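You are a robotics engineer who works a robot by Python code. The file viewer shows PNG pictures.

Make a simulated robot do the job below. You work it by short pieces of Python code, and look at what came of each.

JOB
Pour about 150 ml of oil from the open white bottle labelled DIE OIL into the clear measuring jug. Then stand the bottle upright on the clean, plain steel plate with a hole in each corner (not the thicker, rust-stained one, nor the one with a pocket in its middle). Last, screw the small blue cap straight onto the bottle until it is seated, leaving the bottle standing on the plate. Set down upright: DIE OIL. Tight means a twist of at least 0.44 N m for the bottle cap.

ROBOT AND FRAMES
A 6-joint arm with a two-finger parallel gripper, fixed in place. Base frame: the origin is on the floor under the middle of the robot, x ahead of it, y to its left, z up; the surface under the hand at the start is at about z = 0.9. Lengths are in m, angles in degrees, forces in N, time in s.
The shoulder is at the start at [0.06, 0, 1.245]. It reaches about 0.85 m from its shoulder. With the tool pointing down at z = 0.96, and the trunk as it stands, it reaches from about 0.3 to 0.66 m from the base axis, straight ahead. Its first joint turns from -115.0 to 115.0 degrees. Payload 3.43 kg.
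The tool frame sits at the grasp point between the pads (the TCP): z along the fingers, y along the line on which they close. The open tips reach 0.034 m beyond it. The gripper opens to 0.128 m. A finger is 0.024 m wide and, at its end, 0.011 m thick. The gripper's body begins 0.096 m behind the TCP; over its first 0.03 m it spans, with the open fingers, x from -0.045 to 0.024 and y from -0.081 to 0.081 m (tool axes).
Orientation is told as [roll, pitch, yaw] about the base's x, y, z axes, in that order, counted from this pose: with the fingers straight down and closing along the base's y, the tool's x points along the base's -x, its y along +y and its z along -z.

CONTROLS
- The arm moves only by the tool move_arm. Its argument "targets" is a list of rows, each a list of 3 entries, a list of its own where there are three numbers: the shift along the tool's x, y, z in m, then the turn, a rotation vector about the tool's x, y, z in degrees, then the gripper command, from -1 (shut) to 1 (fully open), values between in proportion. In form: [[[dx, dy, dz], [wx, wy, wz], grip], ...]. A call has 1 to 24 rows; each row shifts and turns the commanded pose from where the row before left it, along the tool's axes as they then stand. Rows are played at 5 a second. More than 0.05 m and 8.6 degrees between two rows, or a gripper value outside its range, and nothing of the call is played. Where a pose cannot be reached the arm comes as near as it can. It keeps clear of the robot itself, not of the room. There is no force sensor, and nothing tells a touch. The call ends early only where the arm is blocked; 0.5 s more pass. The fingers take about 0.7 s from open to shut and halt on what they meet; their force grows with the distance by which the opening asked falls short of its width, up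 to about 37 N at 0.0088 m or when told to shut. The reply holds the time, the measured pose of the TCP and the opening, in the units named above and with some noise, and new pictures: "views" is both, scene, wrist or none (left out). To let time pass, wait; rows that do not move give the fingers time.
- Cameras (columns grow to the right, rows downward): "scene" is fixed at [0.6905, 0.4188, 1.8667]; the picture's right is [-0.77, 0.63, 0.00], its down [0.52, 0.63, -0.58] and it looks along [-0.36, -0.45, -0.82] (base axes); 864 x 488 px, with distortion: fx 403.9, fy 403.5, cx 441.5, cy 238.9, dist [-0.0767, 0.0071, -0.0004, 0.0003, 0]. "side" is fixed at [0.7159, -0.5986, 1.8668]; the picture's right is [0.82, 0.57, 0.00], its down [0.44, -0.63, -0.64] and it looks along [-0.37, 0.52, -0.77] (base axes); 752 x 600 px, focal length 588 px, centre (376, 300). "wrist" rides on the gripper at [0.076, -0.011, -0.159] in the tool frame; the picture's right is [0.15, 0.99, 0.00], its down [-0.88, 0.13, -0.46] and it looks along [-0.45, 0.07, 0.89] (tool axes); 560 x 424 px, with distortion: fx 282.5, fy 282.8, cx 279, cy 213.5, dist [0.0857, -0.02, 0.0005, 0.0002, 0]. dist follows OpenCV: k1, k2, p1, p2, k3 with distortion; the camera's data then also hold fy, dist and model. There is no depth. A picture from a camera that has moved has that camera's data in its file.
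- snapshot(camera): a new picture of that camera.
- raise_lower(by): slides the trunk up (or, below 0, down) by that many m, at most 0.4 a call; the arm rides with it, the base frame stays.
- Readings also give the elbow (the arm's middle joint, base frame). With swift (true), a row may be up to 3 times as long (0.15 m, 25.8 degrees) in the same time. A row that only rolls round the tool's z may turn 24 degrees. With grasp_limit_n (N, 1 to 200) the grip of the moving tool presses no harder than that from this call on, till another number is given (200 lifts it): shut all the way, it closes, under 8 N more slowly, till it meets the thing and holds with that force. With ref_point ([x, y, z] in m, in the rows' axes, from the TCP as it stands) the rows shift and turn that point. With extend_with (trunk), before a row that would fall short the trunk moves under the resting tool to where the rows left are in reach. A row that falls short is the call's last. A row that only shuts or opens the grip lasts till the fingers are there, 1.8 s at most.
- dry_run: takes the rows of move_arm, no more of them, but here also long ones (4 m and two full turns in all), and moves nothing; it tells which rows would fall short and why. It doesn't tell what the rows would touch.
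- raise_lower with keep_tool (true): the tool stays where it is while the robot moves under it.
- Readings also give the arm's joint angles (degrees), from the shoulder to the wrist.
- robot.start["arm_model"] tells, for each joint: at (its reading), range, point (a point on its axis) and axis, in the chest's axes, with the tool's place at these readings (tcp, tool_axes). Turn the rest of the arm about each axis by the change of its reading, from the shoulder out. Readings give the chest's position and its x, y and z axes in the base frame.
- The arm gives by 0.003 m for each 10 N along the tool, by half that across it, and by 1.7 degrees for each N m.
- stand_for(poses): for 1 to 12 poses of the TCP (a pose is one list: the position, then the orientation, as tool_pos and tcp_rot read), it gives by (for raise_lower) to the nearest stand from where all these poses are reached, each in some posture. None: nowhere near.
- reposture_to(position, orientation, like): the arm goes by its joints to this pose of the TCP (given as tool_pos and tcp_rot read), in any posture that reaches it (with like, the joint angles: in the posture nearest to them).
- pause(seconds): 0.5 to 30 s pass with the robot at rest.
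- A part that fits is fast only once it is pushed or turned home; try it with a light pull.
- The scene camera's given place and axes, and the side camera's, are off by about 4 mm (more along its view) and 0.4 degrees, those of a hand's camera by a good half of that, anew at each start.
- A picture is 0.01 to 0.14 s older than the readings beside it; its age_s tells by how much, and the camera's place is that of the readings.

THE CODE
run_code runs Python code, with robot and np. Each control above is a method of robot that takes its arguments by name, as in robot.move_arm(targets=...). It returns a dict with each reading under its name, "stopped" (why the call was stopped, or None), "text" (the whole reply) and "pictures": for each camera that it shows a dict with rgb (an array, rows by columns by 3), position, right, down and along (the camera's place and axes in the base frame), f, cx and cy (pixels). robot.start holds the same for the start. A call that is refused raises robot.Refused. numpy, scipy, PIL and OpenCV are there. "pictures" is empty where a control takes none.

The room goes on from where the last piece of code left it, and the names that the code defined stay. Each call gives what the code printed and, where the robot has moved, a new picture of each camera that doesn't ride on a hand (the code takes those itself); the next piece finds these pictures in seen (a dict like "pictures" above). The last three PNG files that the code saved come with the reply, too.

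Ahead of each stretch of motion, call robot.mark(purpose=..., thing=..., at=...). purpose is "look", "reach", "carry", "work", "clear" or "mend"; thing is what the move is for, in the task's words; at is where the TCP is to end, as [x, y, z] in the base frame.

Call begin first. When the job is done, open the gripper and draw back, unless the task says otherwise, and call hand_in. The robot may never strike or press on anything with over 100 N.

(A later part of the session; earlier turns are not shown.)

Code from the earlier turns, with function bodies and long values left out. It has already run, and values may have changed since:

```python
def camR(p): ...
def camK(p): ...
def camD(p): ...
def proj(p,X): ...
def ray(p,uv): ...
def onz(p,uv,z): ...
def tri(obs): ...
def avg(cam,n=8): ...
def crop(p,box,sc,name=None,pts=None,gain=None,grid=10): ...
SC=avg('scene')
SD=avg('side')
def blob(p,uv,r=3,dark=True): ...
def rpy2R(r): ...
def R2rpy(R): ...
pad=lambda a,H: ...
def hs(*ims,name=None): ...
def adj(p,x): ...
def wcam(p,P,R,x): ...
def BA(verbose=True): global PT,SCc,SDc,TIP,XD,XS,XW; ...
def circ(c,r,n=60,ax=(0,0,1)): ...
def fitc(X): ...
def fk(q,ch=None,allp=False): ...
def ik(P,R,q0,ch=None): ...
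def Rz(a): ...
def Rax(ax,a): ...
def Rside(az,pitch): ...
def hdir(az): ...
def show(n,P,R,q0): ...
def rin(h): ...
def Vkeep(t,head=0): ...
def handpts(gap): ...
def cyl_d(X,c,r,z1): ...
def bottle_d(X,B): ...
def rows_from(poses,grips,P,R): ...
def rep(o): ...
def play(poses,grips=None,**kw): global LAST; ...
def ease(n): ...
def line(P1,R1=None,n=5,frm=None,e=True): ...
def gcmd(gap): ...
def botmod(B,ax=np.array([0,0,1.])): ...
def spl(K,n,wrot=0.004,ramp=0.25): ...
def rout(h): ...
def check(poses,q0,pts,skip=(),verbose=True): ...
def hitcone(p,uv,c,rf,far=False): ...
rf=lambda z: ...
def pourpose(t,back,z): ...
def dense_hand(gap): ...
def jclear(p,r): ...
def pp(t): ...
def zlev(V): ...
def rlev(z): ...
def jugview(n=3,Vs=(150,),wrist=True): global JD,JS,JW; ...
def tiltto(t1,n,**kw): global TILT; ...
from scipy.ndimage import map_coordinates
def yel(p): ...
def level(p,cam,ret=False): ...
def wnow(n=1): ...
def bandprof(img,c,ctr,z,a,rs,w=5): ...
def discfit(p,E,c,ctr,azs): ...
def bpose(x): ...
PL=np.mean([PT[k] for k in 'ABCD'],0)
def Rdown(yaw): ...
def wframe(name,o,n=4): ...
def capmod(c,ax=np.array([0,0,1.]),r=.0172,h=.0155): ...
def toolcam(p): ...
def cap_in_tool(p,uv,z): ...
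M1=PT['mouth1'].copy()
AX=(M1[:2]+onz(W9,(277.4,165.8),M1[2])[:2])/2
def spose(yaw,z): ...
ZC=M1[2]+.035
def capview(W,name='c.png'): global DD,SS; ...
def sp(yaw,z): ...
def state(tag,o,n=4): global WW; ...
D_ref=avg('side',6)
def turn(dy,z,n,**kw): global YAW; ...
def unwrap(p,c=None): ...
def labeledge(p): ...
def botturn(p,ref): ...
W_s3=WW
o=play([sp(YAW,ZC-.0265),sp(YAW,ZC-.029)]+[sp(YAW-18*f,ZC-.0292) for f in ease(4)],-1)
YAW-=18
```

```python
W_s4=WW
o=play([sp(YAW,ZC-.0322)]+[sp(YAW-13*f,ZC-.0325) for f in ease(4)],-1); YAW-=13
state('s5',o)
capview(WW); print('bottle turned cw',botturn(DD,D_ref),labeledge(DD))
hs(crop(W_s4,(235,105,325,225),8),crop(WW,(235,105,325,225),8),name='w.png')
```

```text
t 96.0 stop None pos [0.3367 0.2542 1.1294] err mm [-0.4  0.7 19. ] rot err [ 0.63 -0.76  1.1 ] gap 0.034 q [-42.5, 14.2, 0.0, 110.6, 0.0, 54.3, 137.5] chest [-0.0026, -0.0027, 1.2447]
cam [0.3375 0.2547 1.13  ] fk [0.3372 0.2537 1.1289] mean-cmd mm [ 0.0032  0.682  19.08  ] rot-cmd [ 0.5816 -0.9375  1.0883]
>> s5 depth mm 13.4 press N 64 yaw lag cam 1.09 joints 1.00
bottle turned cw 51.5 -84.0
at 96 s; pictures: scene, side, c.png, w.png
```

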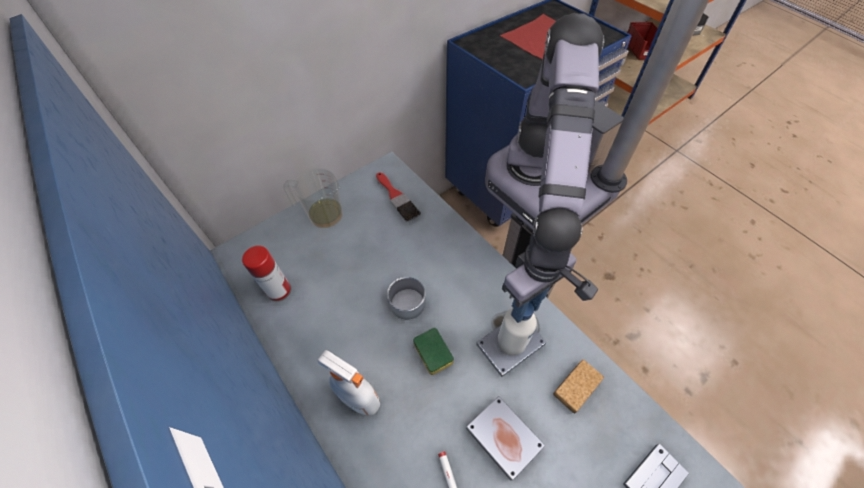

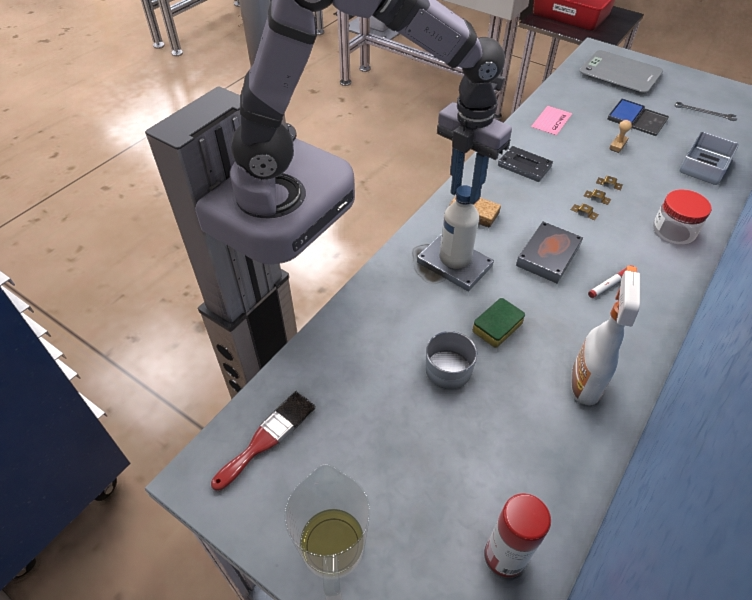

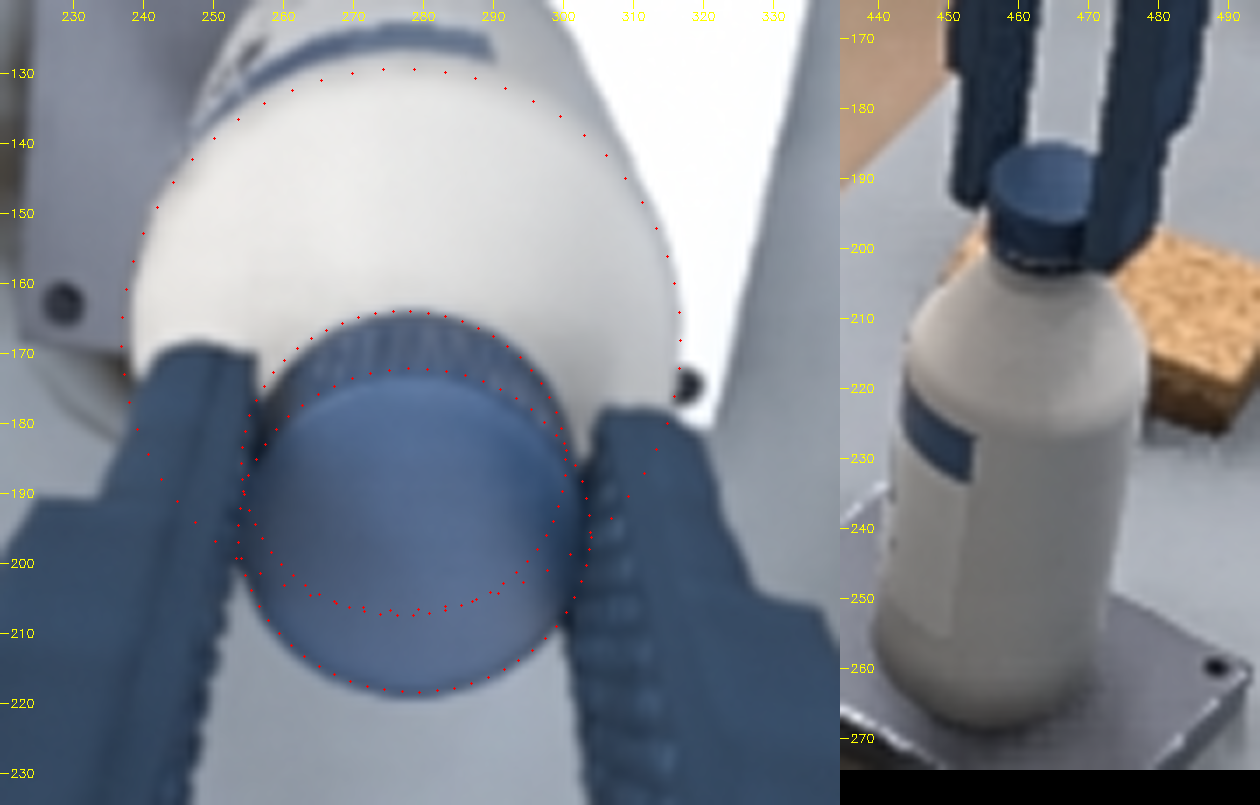

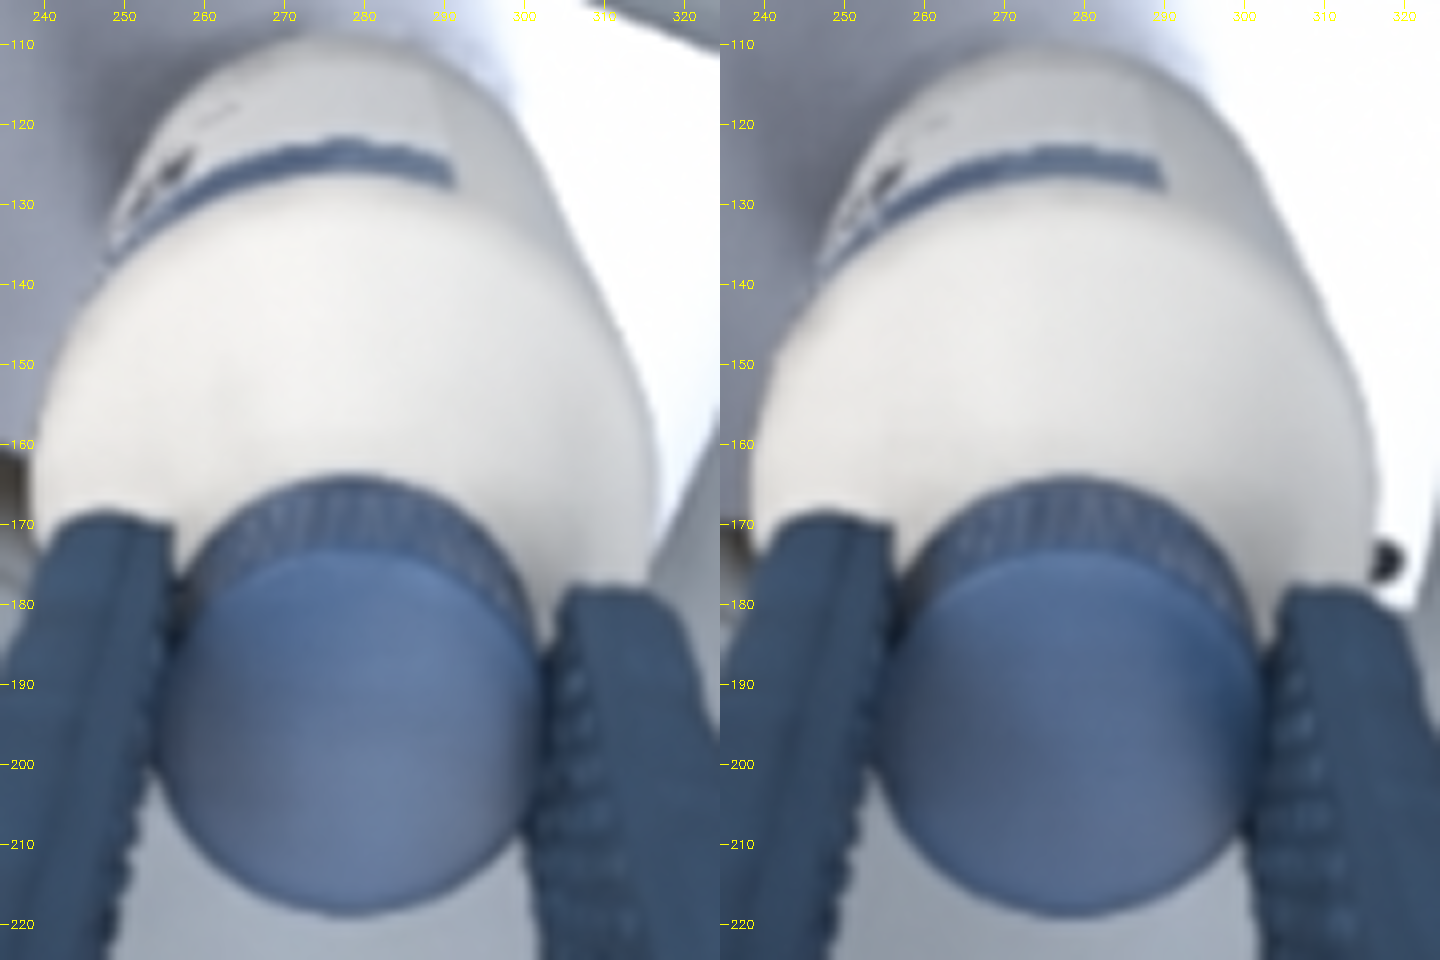

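```python
Pend=np.r_[AX,1.26]
robot.mark(purpose='clear',thing='capped DIE OIL bottle',at=list(map(float,Pend)))
ps=[sp(YAW,ZC-d_) for d_ in(.026,.019,.014,.0128)]; ps+=[ps[-1]]
up=line(Pend,n=6,frm=ps[-1])
o=play(ps+up,[-1]*4+[gcmd(.07)]+[gcmd(.085),gcmd(.1),gcmd(.115),1,1,1])
state('end',o)
SE=avg('scene',6);DE=avg('side',6)
cm=np.vstack([circ(np.r_[AX,M1[2]+.0035],.0177),circ(np.r_[AX,PL[2]+.005],.0355)])
hs(crop(SE,(470,285,560,385),9,pts=proj(SCc,cm)),crop(DE,(410,175,500,295),8),name='b.png')
crop(WW,(0,0,560,424),2,'w.png',grid=None)
def diffim(a,b):
    x,y=a['rgb'],b['rgb']; return np.clip(np.abs(x/x.mean()-y/y.mean()).max(2)*500,0,255).astype(np.uint8)
hs(np.dstack([diffim(SE,SC)]*3),np.dstack([diffim(DE,SD)]*3),name='d.png')
```

```text
t 98.8 stop None pos [0.3341 0.2529 1.2596] err mm [-2.5 -0.3 -0.4] rot err [ 0.08 -0.21 -0.2 ] gap 0.1279 q [-42.7, 6.5, 0.0, 94.9, -0.1, 78.4, 138.9] chest [-0.0, 0.0002, 1.2445]
cam [0.3336 0.2524 1.2587] fk [0.3346 0.253  1.2591] mean-cmd mm [-2.4958 -0.4375 -0.8827] rot-cmd [ 0.0439 -0.3109 -0.2344]
>> end depth mm -116.3 press N -3 yaw lag cam -0.23 joints -0.18
at 99 s; pictures: scene, side, b.png, w.png, d.png
```

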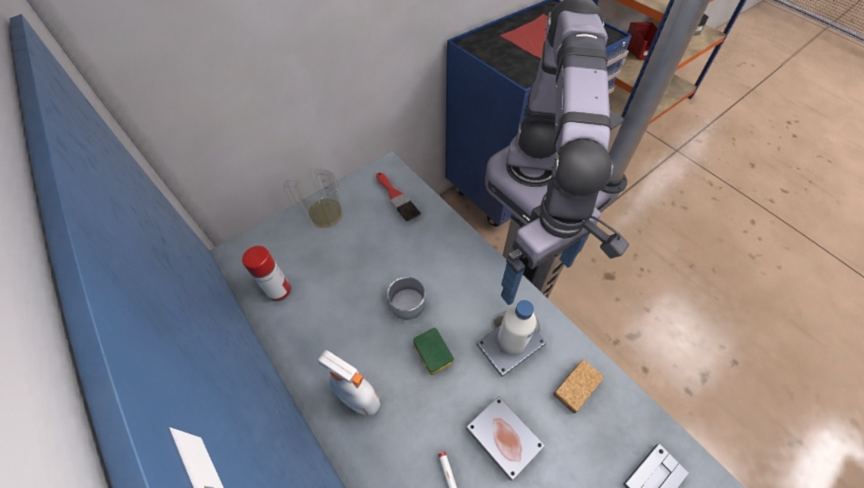

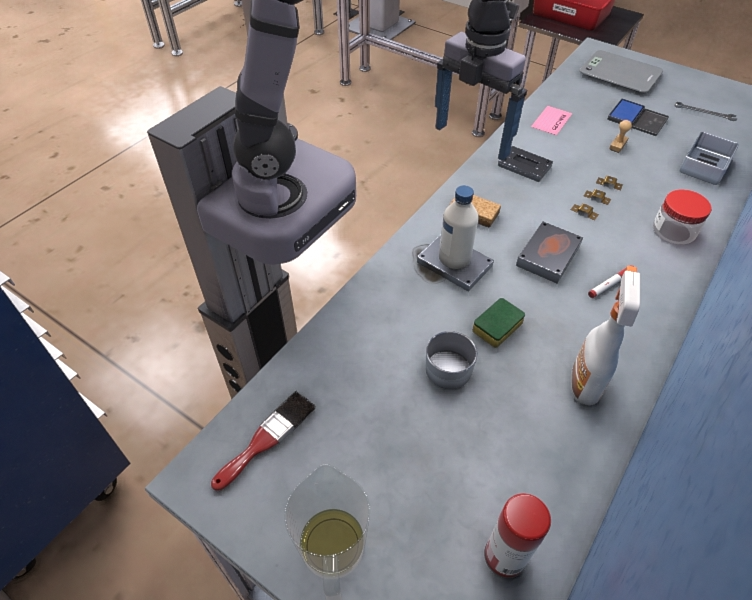

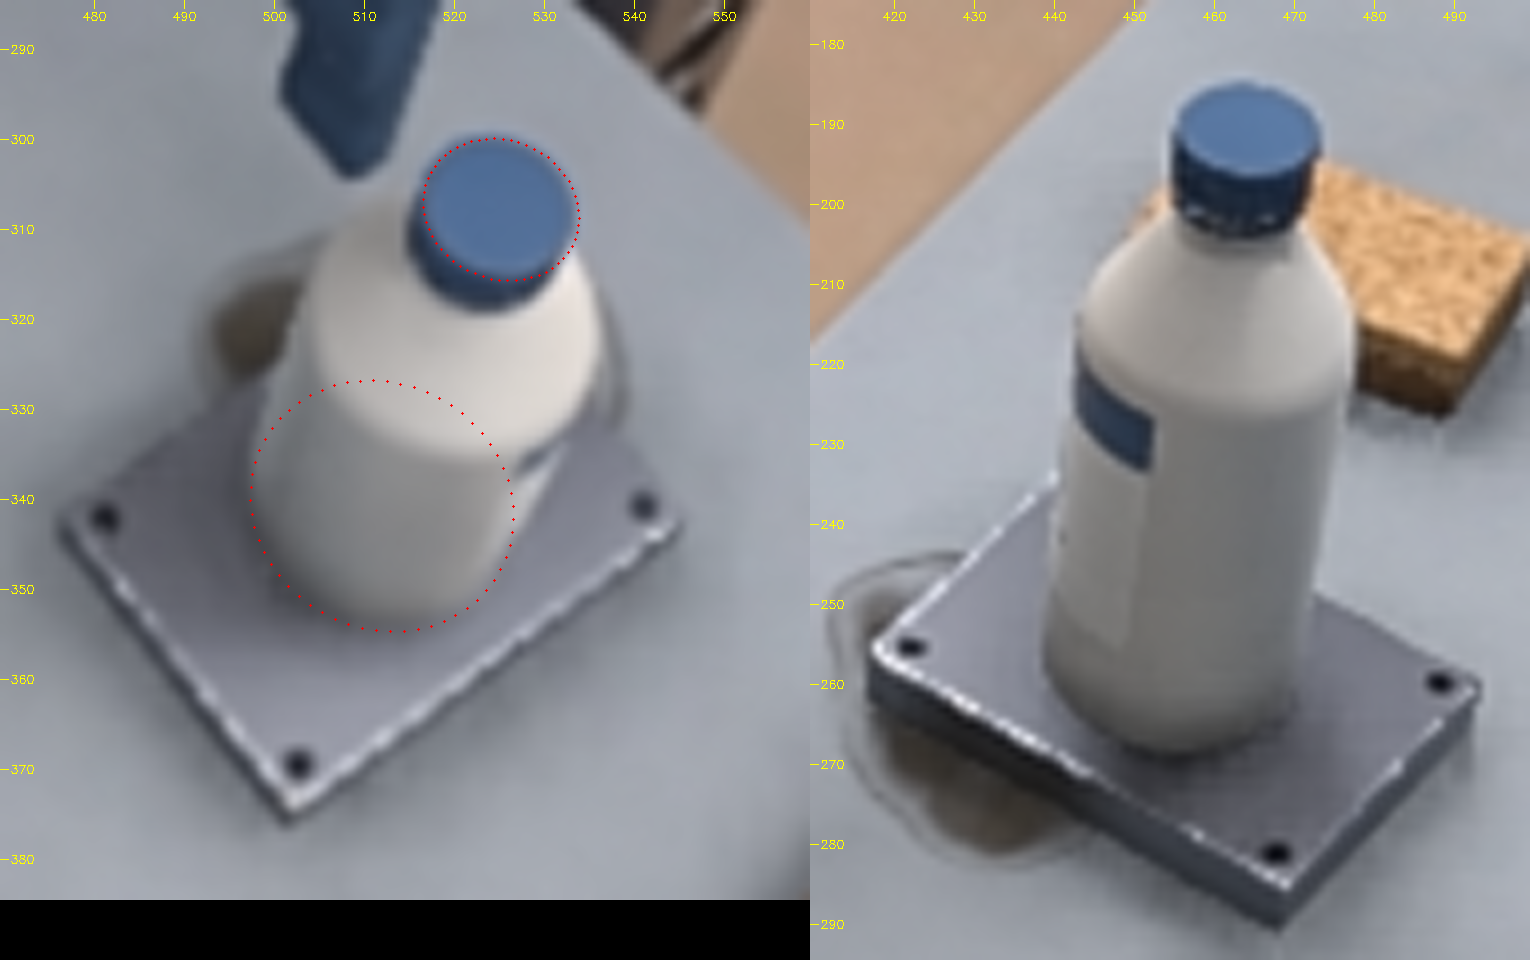

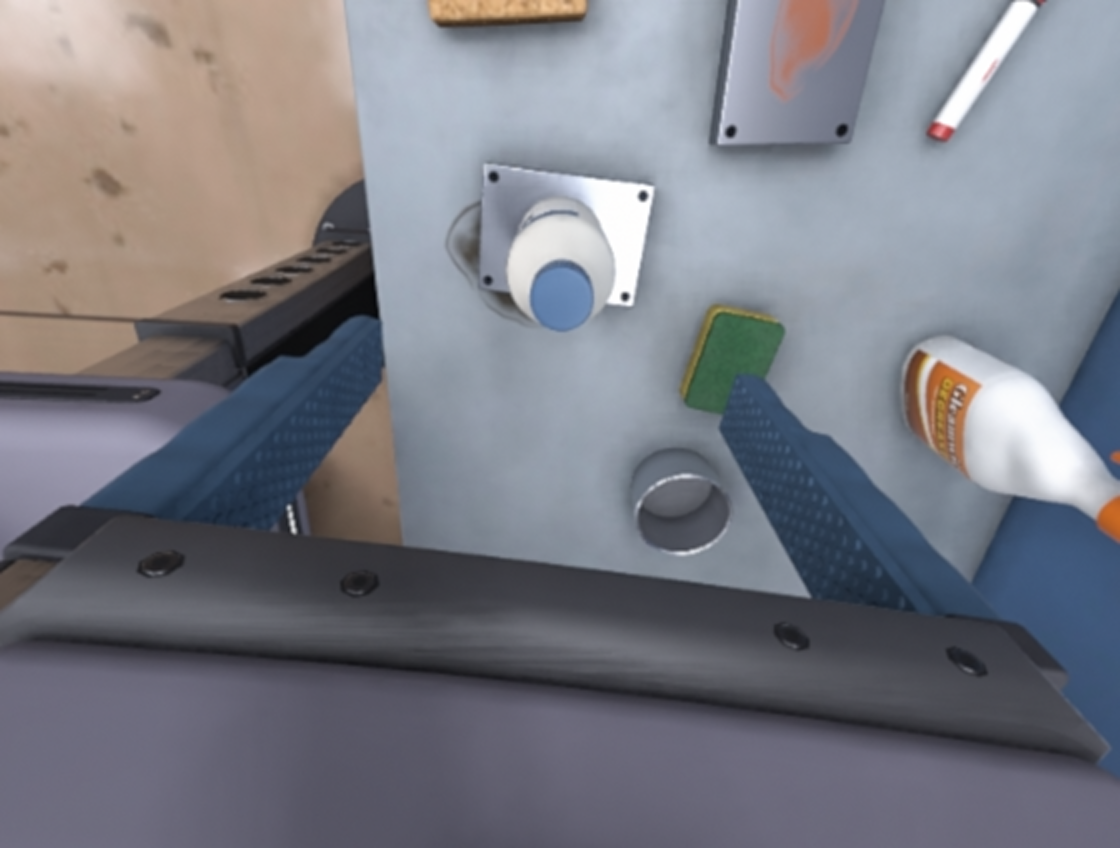

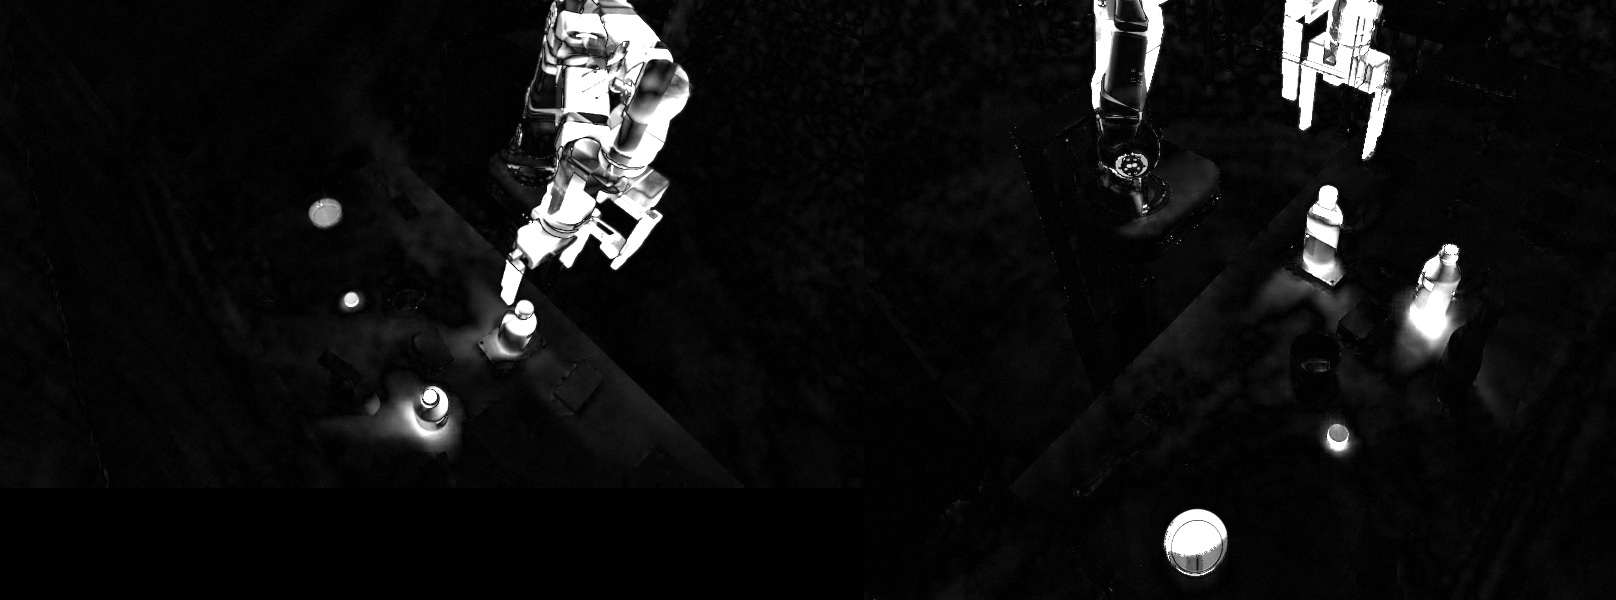

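Request:
hand_in()

```text
Handed in.
```

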